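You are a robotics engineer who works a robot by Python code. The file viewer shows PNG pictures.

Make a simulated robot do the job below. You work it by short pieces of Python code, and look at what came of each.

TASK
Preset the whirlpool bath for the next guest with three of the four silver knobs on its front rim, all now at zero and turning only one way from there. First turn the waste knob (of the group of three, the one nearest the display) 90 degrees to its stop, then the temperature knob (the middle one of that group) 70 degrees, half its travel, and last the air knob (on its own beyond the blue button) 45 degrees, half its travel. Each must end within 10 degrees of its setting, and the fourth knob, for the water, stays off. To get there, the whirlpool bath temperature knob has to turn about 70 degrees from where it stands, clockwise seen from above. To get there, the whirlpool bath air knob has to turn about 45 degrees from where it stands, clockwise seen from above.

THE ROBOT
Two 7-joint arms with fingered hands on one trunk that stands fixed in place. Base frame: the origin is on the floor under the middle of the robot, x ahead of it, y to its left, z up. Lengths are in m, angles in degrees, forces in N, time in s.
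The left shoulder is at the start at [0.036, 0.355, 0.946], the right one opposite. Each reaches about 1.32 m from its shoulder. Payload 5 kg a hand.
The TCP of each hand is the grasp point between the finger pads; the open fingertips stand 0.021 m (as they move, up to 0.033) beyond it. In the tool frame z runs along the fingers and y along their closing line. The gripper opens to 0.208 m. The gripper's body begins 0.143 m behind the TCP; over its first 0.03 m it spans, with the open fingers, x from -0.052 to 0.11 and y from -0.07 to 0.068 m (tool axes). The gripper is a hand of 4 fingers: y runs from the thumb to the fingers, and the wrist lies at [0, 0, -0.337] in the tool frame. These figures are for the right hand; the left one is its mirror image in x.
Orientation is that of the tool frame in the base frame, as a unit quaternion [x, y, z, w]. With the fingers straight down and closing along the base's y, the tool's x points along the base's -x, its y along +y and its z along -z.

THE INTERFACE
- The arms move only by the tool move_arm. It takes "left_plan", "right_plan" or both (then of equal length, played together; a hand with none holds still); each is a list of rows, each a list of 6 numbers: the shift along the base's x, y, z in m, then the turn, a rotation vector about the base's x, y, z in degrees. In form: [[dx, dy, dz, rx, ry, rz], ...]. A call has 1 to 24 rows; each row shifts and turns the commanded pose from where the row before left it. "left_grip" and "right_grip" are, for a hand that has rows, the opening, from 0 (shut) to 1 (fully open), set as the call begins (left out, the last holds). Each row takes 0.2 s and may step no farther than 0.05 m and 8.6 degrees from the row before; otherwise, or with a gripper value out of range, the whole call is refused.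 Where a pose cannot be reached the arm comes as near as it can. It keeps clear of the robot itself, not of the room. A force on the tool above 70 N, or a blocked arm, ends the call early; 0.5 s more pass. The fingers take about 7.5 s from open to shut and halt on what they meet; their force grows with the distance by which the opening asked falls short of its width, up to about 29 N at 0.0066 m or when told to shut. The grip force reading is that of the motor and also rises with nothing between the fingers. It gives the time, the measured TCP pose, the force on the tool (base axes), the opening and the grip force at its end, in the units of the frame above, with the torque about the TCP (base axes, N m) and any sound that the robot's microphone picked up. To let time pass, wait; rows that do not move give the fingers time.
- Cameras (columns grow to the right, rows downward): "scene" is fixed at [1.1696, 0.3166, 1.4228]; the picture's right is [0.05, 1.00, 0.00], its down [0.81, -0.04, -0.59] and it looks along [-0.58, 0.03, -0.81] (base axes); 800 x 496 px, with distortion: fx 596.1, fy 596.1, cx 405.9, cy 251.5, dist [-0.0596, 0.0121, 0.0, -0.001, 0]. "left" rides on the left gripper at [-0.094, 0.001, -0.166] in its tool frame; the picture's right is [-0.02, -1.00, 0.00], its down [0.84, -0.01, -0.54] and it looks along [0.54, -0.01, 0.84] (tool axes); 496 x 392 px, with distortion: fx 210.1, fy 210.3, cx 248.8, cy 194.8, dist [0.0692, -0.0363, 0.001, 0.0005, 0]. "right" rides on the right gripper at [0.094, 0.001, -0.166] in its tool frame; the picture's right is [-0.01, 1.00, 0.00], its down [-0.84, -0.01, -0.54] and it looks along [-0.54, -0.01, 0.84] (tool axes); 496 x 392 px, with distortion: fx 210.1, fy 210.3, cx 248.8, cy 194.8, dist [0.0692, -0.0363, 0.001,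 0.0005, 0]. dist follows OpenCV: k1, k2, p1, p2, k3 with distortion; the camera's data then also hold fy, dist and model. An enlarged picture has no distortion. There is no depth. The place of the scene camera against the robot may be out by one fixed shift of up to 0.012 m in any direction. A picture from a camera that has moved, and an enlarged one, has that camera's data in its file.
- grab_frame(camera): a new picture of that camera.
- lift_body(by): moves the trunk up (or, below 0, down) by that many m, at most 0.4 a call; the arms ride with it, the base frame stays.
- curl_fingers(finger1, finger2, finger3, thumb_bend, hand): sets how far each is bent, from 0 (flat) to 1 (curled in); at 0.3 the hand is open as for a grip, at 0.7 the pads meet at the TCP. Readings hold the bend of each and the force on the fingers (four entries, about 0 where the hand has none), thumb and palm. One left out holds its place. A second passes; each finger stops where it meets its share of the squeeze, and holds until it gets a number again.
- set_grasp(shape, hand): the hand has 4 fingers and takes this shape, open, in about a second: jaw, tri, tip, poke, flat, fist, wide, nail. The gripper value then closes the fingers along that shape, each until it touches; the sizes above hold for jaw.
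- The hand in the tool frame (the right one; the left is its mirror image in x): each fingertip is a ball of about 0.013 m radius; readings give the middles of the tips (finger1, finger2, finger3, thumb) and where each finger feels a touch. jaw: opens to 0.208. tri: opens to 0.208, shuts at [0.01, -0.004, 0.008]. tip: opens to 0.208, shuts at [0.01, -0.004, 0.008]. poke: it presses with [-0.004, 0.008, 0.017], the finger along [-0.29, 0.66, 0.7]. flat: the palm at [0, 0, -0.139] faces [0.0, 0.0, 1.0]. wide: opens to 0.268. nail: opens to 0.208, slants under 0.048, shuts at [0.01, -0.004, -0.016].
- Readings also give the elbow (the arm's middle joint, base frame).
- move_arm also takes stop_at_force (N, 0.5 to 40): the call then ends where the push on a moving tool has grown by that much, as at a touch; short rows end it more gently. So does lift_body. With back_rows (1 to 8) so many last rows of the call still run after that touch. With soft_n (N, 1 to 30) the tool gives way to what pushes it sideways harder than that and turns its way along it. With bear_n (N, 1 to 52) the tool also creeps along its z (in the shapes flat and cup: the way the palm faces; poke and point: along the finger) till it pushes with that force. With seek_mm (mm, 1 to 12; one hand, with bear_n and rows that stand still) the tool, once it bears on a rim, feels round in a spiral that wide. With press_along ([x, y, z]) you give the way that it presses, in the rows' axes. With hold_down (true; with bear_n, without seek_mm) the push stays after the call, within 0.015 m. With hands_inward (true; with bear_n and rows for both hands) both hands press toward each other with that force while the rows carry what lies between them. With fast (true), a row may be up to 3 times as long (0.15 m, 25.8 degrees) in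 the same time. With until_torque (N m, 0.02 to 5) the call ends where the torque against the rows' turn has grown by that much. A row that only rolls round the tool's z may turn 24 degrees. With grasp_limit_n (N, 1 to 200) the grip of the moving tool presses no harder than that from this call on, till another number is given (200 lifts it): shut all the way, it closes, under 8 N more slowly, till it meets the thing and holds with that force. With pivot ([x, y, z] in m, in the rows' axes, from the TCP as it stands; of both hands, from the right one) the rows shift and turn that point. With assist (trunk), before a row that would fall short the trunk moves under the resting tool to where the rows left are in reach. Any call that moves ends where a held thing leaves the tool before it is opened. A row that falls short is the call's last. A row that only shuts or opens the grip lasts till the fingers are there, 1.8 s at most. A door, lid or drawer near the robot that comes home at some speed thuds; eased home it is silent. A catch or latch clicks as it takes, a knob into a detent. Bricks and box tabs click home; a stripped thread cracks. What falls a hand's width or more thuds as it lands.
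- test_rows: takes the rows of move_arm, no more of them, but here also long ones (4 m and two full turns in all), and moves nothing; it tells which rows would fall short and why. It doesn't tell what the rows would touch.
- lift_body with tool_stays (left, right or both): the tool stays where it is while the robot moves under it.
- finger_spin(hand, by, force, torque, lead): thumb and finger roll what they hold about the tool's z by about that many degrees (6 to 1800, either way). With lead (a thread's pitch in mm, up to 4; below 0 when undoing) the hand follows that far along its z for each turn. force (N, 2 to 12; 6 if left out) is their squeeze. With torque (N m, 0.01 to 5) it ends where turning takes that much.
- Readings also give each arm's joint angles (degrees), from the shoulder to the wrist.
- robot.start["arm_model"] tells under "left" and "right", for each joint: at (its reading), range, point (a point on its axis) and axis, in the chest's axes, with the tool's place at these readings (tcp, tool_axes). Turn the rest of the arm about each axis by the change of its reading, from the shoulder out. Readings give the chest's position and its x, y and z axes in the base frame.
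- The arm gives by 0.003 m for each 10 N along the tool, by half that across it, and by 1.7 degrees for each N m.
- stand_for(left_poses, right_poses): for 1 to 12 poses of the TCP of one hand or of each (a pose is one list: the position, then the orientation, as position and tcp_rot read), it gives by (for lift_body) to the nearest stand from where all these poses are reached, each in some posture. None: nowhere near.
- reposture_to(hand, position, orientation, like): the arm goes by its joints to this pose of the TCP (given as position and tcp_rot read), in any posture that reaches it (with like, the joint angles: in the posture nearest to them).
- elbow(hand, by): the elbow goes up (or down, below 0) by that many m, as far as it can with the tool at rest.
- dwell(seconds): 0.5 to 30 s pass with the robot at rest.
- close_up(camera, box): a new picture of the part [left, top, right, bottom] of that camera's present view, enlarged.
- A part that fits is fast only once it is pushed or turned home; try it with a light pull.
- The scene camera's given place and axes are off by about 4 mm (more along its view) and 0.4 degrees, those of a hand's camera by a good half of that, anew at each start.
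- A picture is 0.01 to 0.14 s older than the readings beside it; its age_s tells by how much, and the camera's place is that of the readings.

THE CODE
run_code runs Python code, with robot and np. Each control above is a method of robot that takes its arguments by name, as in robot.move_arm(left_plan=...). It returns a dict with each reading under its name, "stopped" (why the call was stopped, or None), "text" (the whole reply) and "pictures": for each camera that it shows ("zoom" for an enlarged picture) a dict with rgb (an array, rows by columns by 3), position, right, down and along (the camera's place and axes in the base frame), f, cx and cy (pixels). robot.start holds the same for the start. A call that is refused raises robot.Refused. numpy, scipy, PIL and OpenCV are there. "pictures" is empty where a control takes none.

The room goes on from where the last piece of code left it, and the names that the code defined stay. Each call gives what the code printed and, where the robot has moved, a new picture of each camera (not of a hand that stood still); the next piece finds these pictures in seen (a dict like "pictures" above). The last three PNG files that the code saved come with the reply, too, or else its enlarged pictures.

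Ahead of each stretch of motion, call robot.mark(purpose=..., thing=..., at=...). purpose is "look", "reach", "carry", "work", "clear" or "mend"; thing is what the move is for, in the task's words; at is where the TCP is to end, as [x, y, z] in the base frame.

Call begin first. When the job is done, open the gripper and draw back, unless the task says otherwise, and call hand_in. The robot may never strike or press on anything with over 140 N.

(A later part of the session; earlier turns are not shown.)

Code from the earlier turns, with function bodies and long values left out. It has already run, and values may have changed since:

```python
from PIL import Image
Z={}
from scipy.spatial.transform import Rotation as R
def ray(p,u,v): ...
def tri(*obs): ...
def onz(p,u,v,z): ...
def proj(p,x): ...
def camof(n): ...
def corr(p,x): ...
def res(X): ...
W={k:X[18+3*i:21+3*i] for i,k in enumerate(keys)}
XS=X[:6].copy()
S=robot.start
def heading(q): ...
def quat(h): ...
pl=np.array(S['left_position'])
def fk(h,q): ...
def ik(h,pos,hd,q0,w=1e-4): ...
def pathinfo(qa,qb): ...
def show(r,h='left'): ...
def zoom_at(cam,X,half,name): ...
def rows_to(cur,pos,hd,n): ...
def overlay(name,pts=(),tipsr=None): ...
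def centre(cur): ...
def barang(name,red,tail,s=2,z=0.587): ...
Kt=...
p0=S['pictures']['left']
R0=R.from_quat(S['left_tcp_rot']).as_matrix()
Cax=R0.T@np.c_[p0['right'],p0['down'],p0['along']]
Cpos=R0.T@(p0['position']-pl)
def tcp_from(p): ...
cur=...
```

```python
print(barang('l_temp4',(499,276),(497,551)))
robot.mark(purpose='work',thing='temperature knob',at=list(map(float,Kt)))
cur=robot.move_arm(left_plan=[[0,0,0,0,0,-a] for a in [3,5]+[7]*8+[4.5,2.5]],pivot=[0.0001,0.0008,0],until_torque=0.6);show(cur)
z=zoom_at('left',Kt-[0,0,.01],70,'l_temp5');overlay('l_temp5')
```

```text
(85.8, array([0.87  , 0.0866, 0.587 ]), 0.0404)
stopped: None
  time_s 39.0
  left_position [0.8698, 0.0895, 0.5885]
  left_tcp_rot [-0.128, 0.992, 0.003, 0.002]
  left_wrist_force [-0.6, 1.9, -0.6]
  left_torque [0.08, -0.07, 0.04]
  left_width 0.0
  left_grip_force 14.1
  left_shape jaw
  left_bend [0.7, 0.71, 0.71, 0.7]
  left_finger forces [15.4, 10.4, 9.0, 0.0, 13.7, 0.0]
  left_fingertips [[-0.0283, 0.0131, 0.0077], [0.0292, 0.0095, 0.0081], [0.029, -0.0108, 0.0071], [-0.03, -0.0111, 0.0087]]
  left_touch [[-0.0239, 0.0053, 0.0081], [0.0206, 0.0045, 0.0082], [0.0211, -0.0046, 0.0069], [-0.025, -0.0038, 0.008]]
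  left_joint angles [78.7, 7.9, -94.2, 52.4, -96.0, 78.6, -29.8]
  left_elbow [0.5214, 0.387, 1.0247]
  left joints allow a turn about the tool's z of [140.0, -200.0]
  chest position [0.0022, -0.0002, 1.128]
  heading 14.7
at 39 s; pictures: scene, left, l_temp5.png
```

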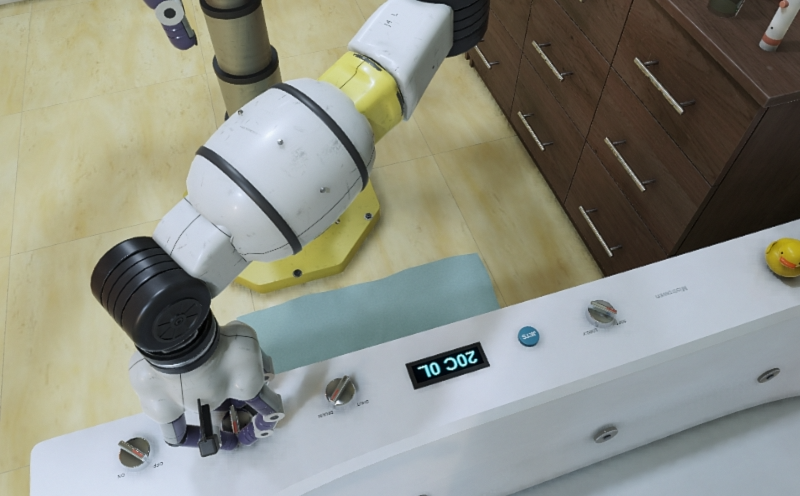

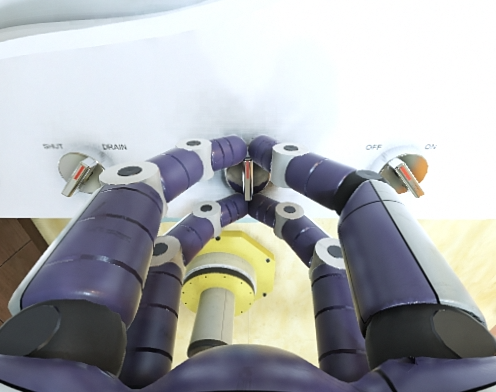

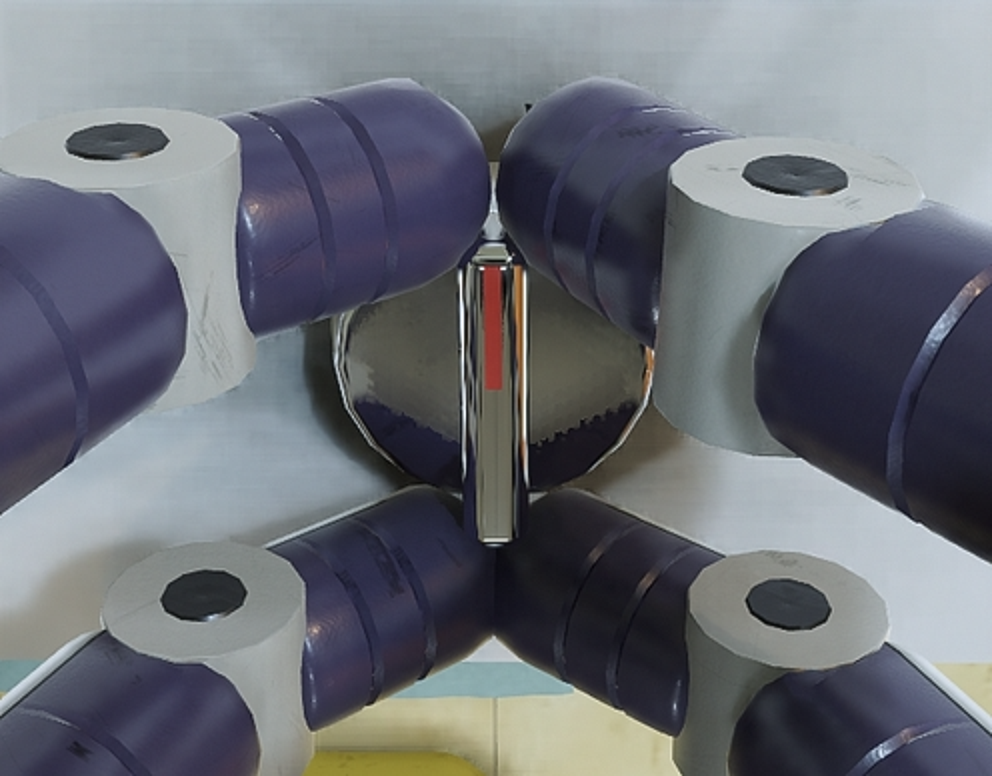

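```python
print(barang('l_temp5',(492,267),(495,541)))
robot.mark(purpose='clear',thing='temperature knob',at=[0.870,0.089,0.621])
cur=robot.move_arm(left_plan=[[0]*6]*4+[[0,0,.008,0,0,0],[0,0,.012,0,0,0],[0,0,.012,0,0,0]],left_grip=0.024/0.208);print(cur['stopped'],cur['left_position'],cur['left_width'])
if cur['stopped'] is None and cur['left_width']>0.018:
    Ka=np.array([0.7092,0.6612,0.590])
    n=20;t=np.linspace(0,1,n+1);s_=(1-np.cos(np.pi*t))/2
    tot=np.array(rows_to(cur,[*Ka[:2],0.625],60.7,1)[0])
    path=np.outer(s_,tot);path[:,2]+=0.045*np.sin(np.pi*t)
    plan=np.diff(path,axis=0).tolist()
    tx=robot.test_rows(left_plan=plan)['text'];print(tx,np.linalg.norm(np.array(plan)[:,:3],axis=1).max())
    if 'every row' in tx:
        robot.mark(purpose='reach',thing='air knob',at=list(map(float,Ka)))
        cur=robot.move_arm(left_plan=plan);show(cur)
        z=zoom_at('left',Ka+[0,0,.01],70,'l_air3');overlay('l_air3',[W[k] for k in W if k.startswith('air')])
```

```text
(15.9, array([0.8702, 0.0887, 0.587 ]), 0.0406)
None [0.8713, 0.088, 0.623] 0.0243
every row is in reach
left fingertips at the last pose, as now bent (base frame): [[0.701, 0.699, 0.616], [0.672, 0.648, 0.616], [0.715, 0.624, 0.615], [0.745, 0.675, 0.615]] 0.04659785661337727
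stopped: None
  time_s 46.2
  left_position [0.7083, 0.6602, 0.6246]
  left_tcp_rot [-0.503, 0.864, 0.001, -0.003]
  left_wrist_force [0.2, -0.5, -0.5]
  left_torque [0.04, 0.01, -0.01]
  left_width 0.0242
  left_grip_force 0.0
  left_shape jaw
  left_bend [0.65, 0.65, 0.65, 0.65]
  left_finger forces [0.1, 0.1, 0.0, 0.0, 0.0, 0.1]
  left_fingertips [[-0.029, 0.0246, 0.0079], [0.0283, 0.0249, 0.0079], [0.029, -0.0257, 0.0091], [-0.0299, -0.0251, 0.0091]]
  left_joint angles [78.3, 63.9, -92.2, 85.1, -94.0, 77.0, -7.9]
  left_elbow [0.2732, 0.7961, 1.0706]
  left joints allow a turn about the tool's z of [160.0, -180.0]
  chest position [0.0009, 0.0001, 1.127]
  heading 60.4
at 46 s; pictures: scene, left, l_air3.png
```

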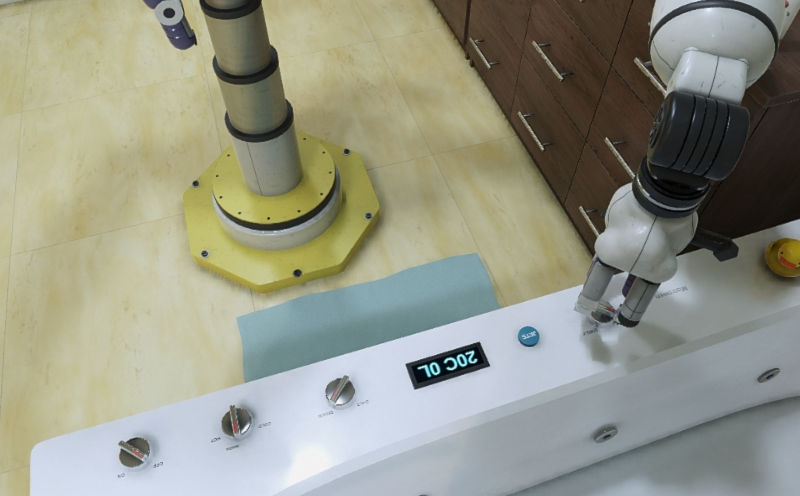

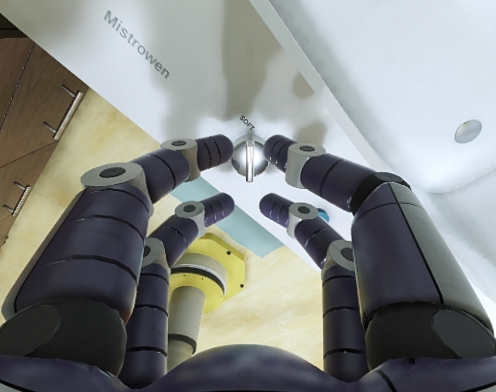

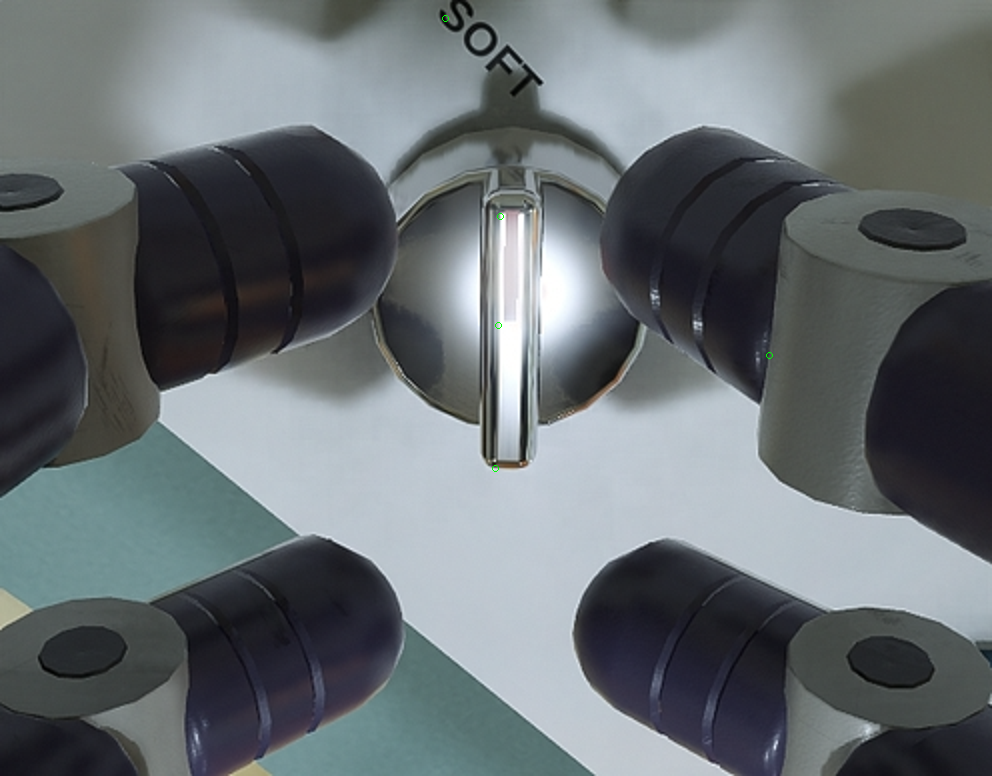

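```python
a,c,L=barang('l_air3',(512,212),(508,462));t=tcp_from(Z['l_air3']);rel=c-t['left_position'];print(a,c,L,t,rel)
d=rel[:2]+0.0008*np.array([.5,.87]);assert np.linalg.norm(d)<0.005
cur=robot.move_arm(left_plan=[[float(d[0]/6),float(d[1]/6),-0.0345/6,0,0,0]]*6,stop_at_force=6);print(cur['stopped'],cur['left_position'])
if cur['stopped'] is None:
    cur=robot.move_arm(left_plan=[[0]*6]*5,left_grip=0,grasp_limit_n=14);show(cur)
z=zoom_at('left',Ka-[0,0,.01],70,'l_air4');overlay('l_air4')
```

```text
60.5 [0.7108 0.6618 0.587 ] 0.0401 {'left_position': array([0.7099, 0.6621, 0.6237]), 'left_tcp_rot': array([-0.5031,  0.8642,  0.0016, -0.0018])} [ 0.0009 -0.0003 -0.0367]
None [0.7093, 0.6625, 0.5877]
stopped: None
  time_s 51.1
  left_position [0.7095, 0.6621, 0.5877]
  left_tcp_rot [-0.503, 0.864, 0.002, -0.003]
  left_wrist_force [0.2, -1.1, -2.6]
  left_mean force [0.4, -0.48, -0.18]
  left_torque [0.01, 0.01, -0.01]
  left_width 0.0032
  left_grip_force 10.5
  left_shape jaw
  left_bend [0.7, 0.71, 0.7, 0.69]
  left_finger forces [7.5, 5.7, 6.5, 0.0, 7.1, 0.0]
  left_fingertips [[-0.0285, 0.0118, 0.0085], [0.029, 0.0115, 0.0068], [0.029, -0.0131, 0.0081], [-0.0301, -0.0133, 0.0084]]
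  left_touch [[-0.0244, 0.0035, 0.0076], [0.0218, 0.0035, 0.0069], [0.0222, -0.0054, 0.0068], [-0.0249, -0.0054, 0.0078]]
  left_joint angles [76.9, 62.7, -94.2, 83.3, -94.2, 73.8, -8.3]
  left_elbow [0.2817, 0.7915, 1.0627]
  left joints allow a turn about the tool's z of [160.0, -180.0]
  chest position [0.0011, 0.0003, 1.1265]
  heading 60.4
at 51 s; pictures: scene, left, l_air4.png
```

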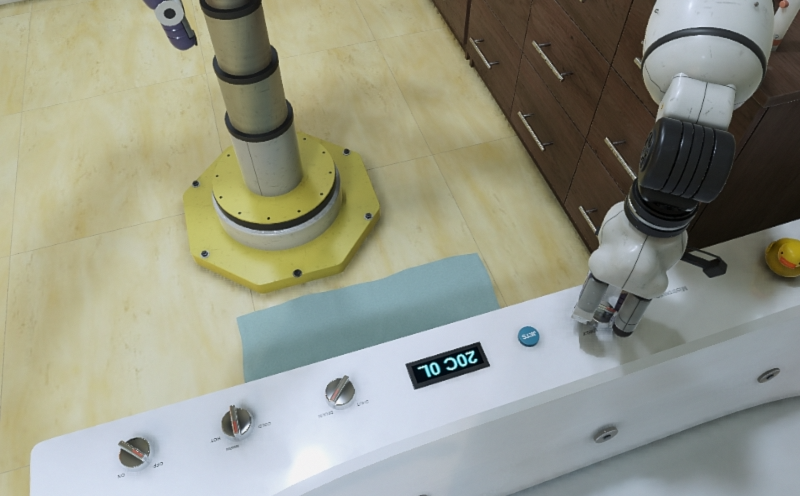

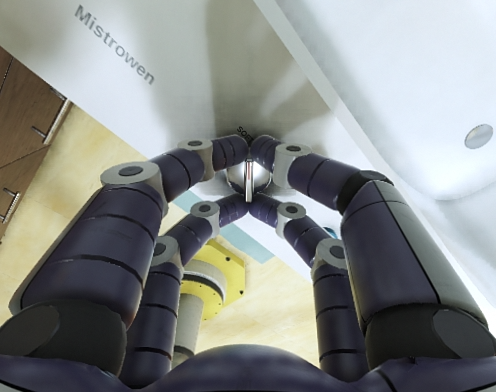

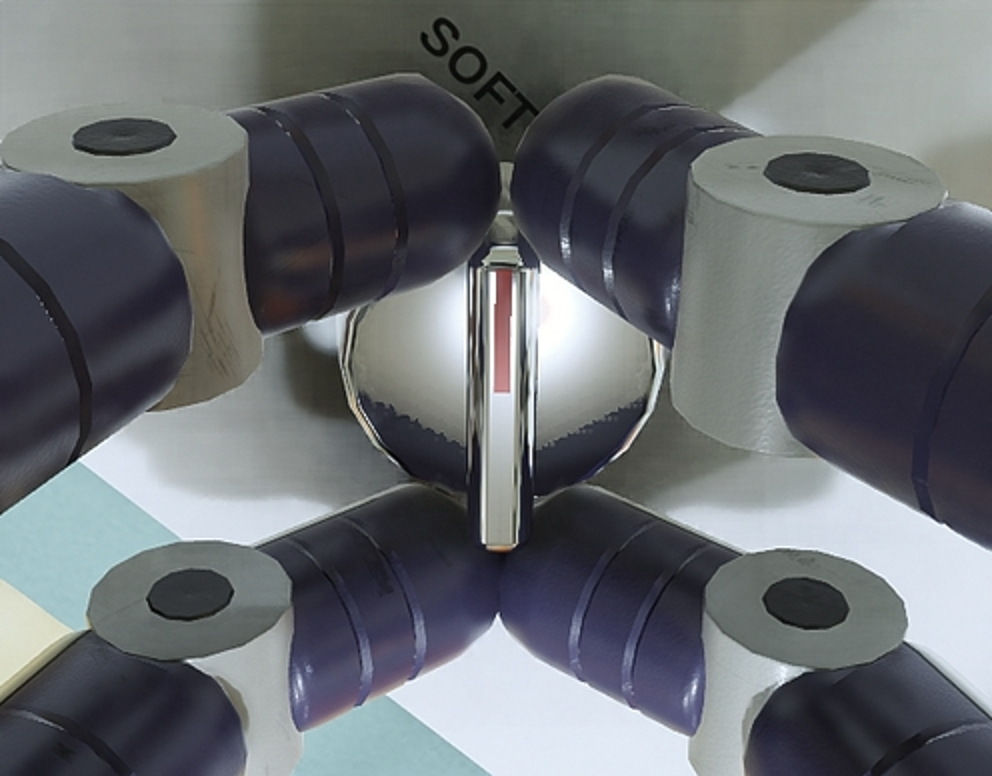

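```python
print(barang('l_air4',(504,269),(500,544)))
robot.mark(purpose='work',thing='air knob',at=list(map(float,Ka)))
cur=robot.move_arm(left_plan=[[0,0,0,0,0,-a] for a in [3,5,7,7,7,7,5,3,2]],pivot=[0.001,0.0003,0],until_torque=0.6);show(cur)
z=zoom_at('left',Ka-[0,0,.01],70,'l_air5');overlay('l_air5')
```

```text
(60.6, array([0.7096, 0.6612, 0.587 ]), 0.0405)
stopped: None
  time_s 53.9
  left_position [0.7098, 0.6614, 0.5893]
  left_tcp_rot [-0.126, 0.992, 0.003, -0.002]
  left_wrist_force [0.9, -0.5, -2.1]
  left_torque [0.03, 0.0, 0.0]
  left_width 0.0021
  left_grip_force 9.9
  left_shape jaw
  left_bend [0.7, 0.71, 0.7, 0.69]
  left_finger forces [8.7, 6.1, 6.8, 0.0, 7.0, 0.0]
  left_fingertips [[-0.0285, 0.0118, 0.0085], [0.0298, 0.0109, 0.0078], [0.0289, -0.012, 0.0085], [-0.0301, -0.0133, 0.0084]]
  left_touch [[-0.024, 0.0037, 0.0078], [0.0219, 0.0032, 0.0083], [0.0227, -0.0056, 0.0085], [-0.024, -0.0065, 0.0077]]
  left_joint angles [77.2, 62.8, -94.6, 83.5, -94.5, 73.6, -53.9]
  left_elbow [0.2807, 0.7925, 1.064]
  left joints allow a turn about the tool's z of [110.0, -220.0]
  chest position [0.0012, 0.0004, 1.1275]
  heading 14.5
at 54 s; pictures: scene, left, l_air5.png
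```

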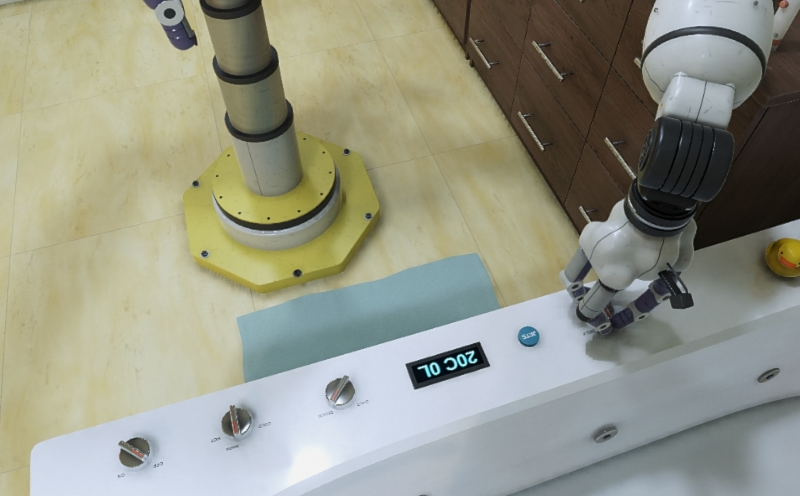

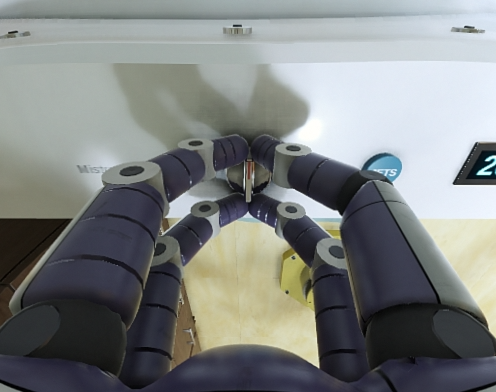

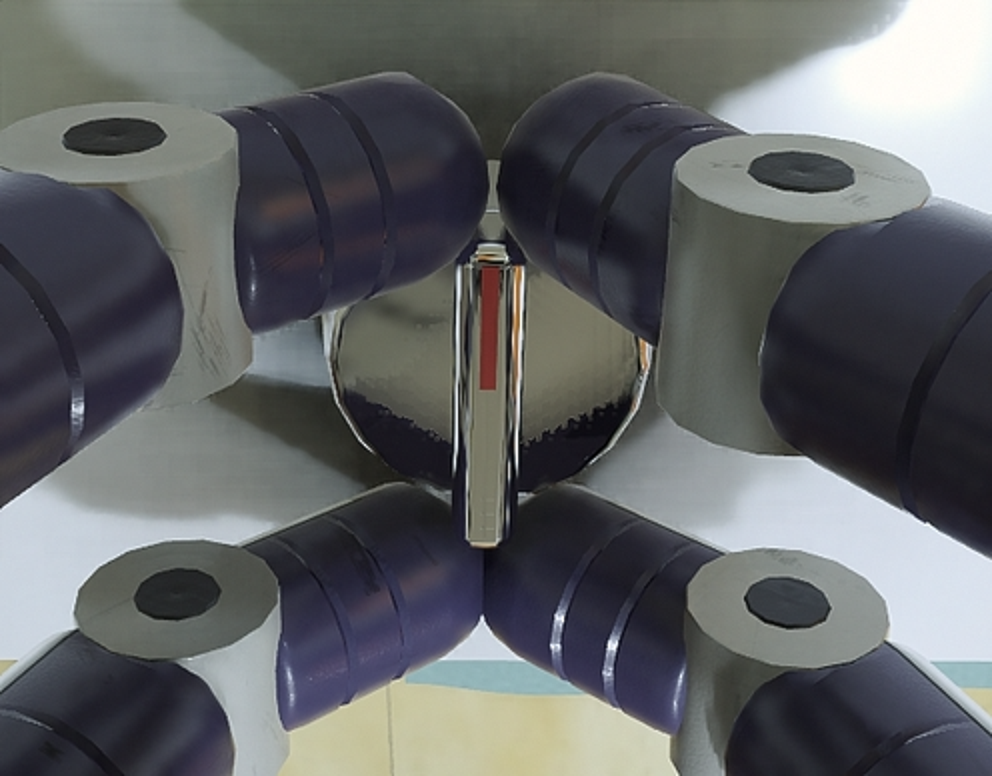

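```python
print(barang('l_air5',(491,267),(484,541)))
n=12;t=np.linspace(0,1,n+1);s_=(1-np.cos(np.pi*t))/2
path=np.zeros((n+1,6));path[:,2]=0.21*s_;path[:,0]=-0.06*s_**2
plan=[[0]*6]*3+np.diff(path,axis=0).tolist()
robot.mark(purpose='clear',thing='air knob',at=[0.65,0.661,0.80])
cur=robot.move_arm(left_plan=plan,left_grip=1);show(cur)
ims=[]
for nme,b in dict(water=[94,420,184,490],temp=[192,390,282,460],waste=[295,360,385,430],air=[557,280,647,350]).items():
    Z[nme+'_end']=corr(robot.close_up(camera='scene',box=b)['pictures']['zoom'],XS);ims.append(Z[nme+'_end']['rgb'][:,150:650])
Image.fromarray(np.vstack([np.hstack(ims[:2]),np.hstack(ims[2:])])).save('end.png')
```

```text
(14.0, array([0.7095, 0.663 , 0.587 ]), 0.0404)
stopped: None
  time_s 59.9
  left_position [0.6488, 0.6623, 0.8001]
  left_tcp_rot [-0.126, 0.992, 0.004, -0.001]
  left_wrist_force [0.3, 0.1, 0.2]
  left_torque [0.0, 0.01, 0.03]
  left_width 0.2077
  left_grip_force 0.1
  left_shape jaw
  left_bend [0.3, 0.3, 0.3, 0.3]
  left_finger forces [0.0, 0.1, 0.1, 0.1, 0.0, 0.0]
  left_fingertips [[-0.0293, 0.1173, 0.0081], [0.0294, 0.1175, 0.0078], [0.0291, -0.116, 0.0071], [-0.03, -0.1171, 0.0083]]
  left_joint angles [89.8, 72.5, -88.3, 98.1, -90.2, 91.6, -50.0]
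  left_elbow [0.2104, 0.8342, 1.1321]
  left joints allow a turn about the tool's z of [120.0, -220.0]
  chest position [0.001, 0.0002, 1.1267]
  heading 14.5
at 60 s; pictures: scene, left, end.png
```

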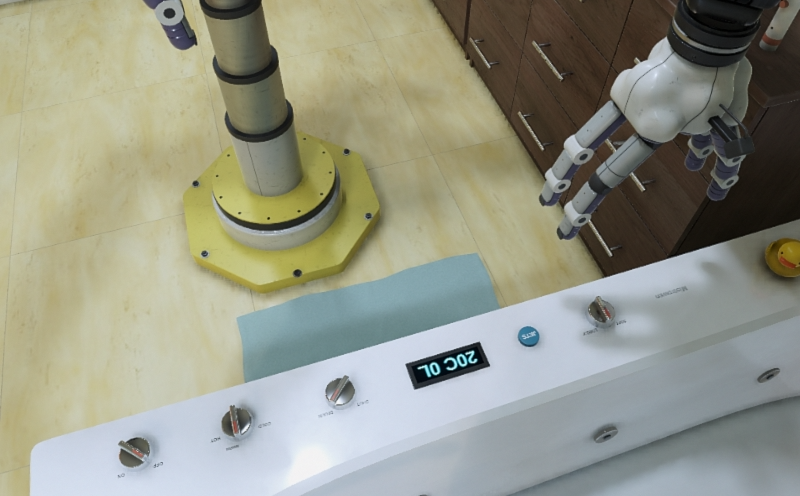

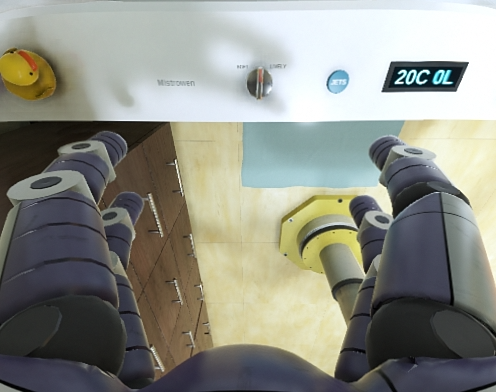

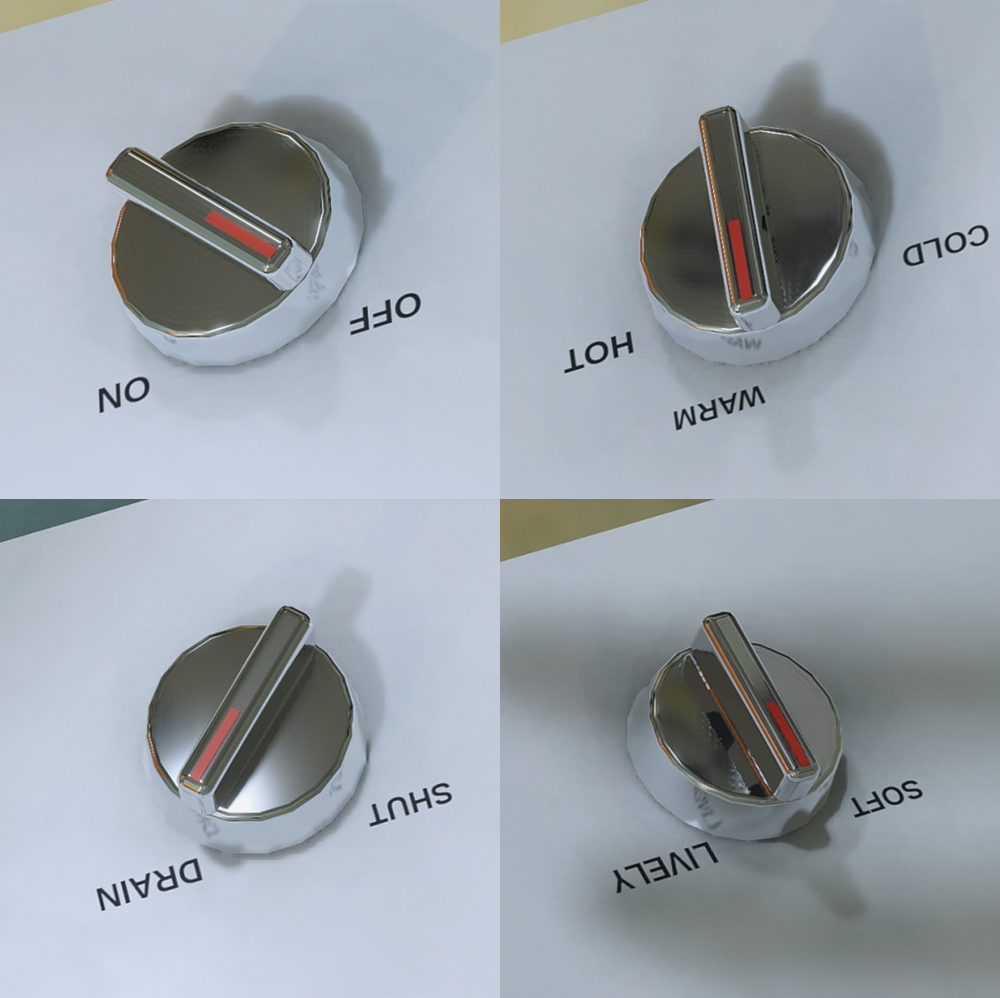

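```python
for nme,red,tail,off,a0 in [('waste',(196,778),(293,612),(150,-499),60.3),('temp',(746,298),(717,113),(-350,0),85.8),('air',(803,765),(719,616),(-350,-499),60.5),('water',(273,255),(123,163),(150,0),60.5)]:
    a=barang(nme+'_end',np.add(red,off),np.add(tail,off),s=1)[0];print(nme,a,'turned',round(a0-a,1))
```

```text
waste -28.6 turned 88.9
temp 15.2 turned 70.6
air 13.8 turned 46.7
water 59.8 turned 0.7
at 60 s; pictures: none, as the robot has not moved
```

Request:
hand_in()

```text
Handed in.
```

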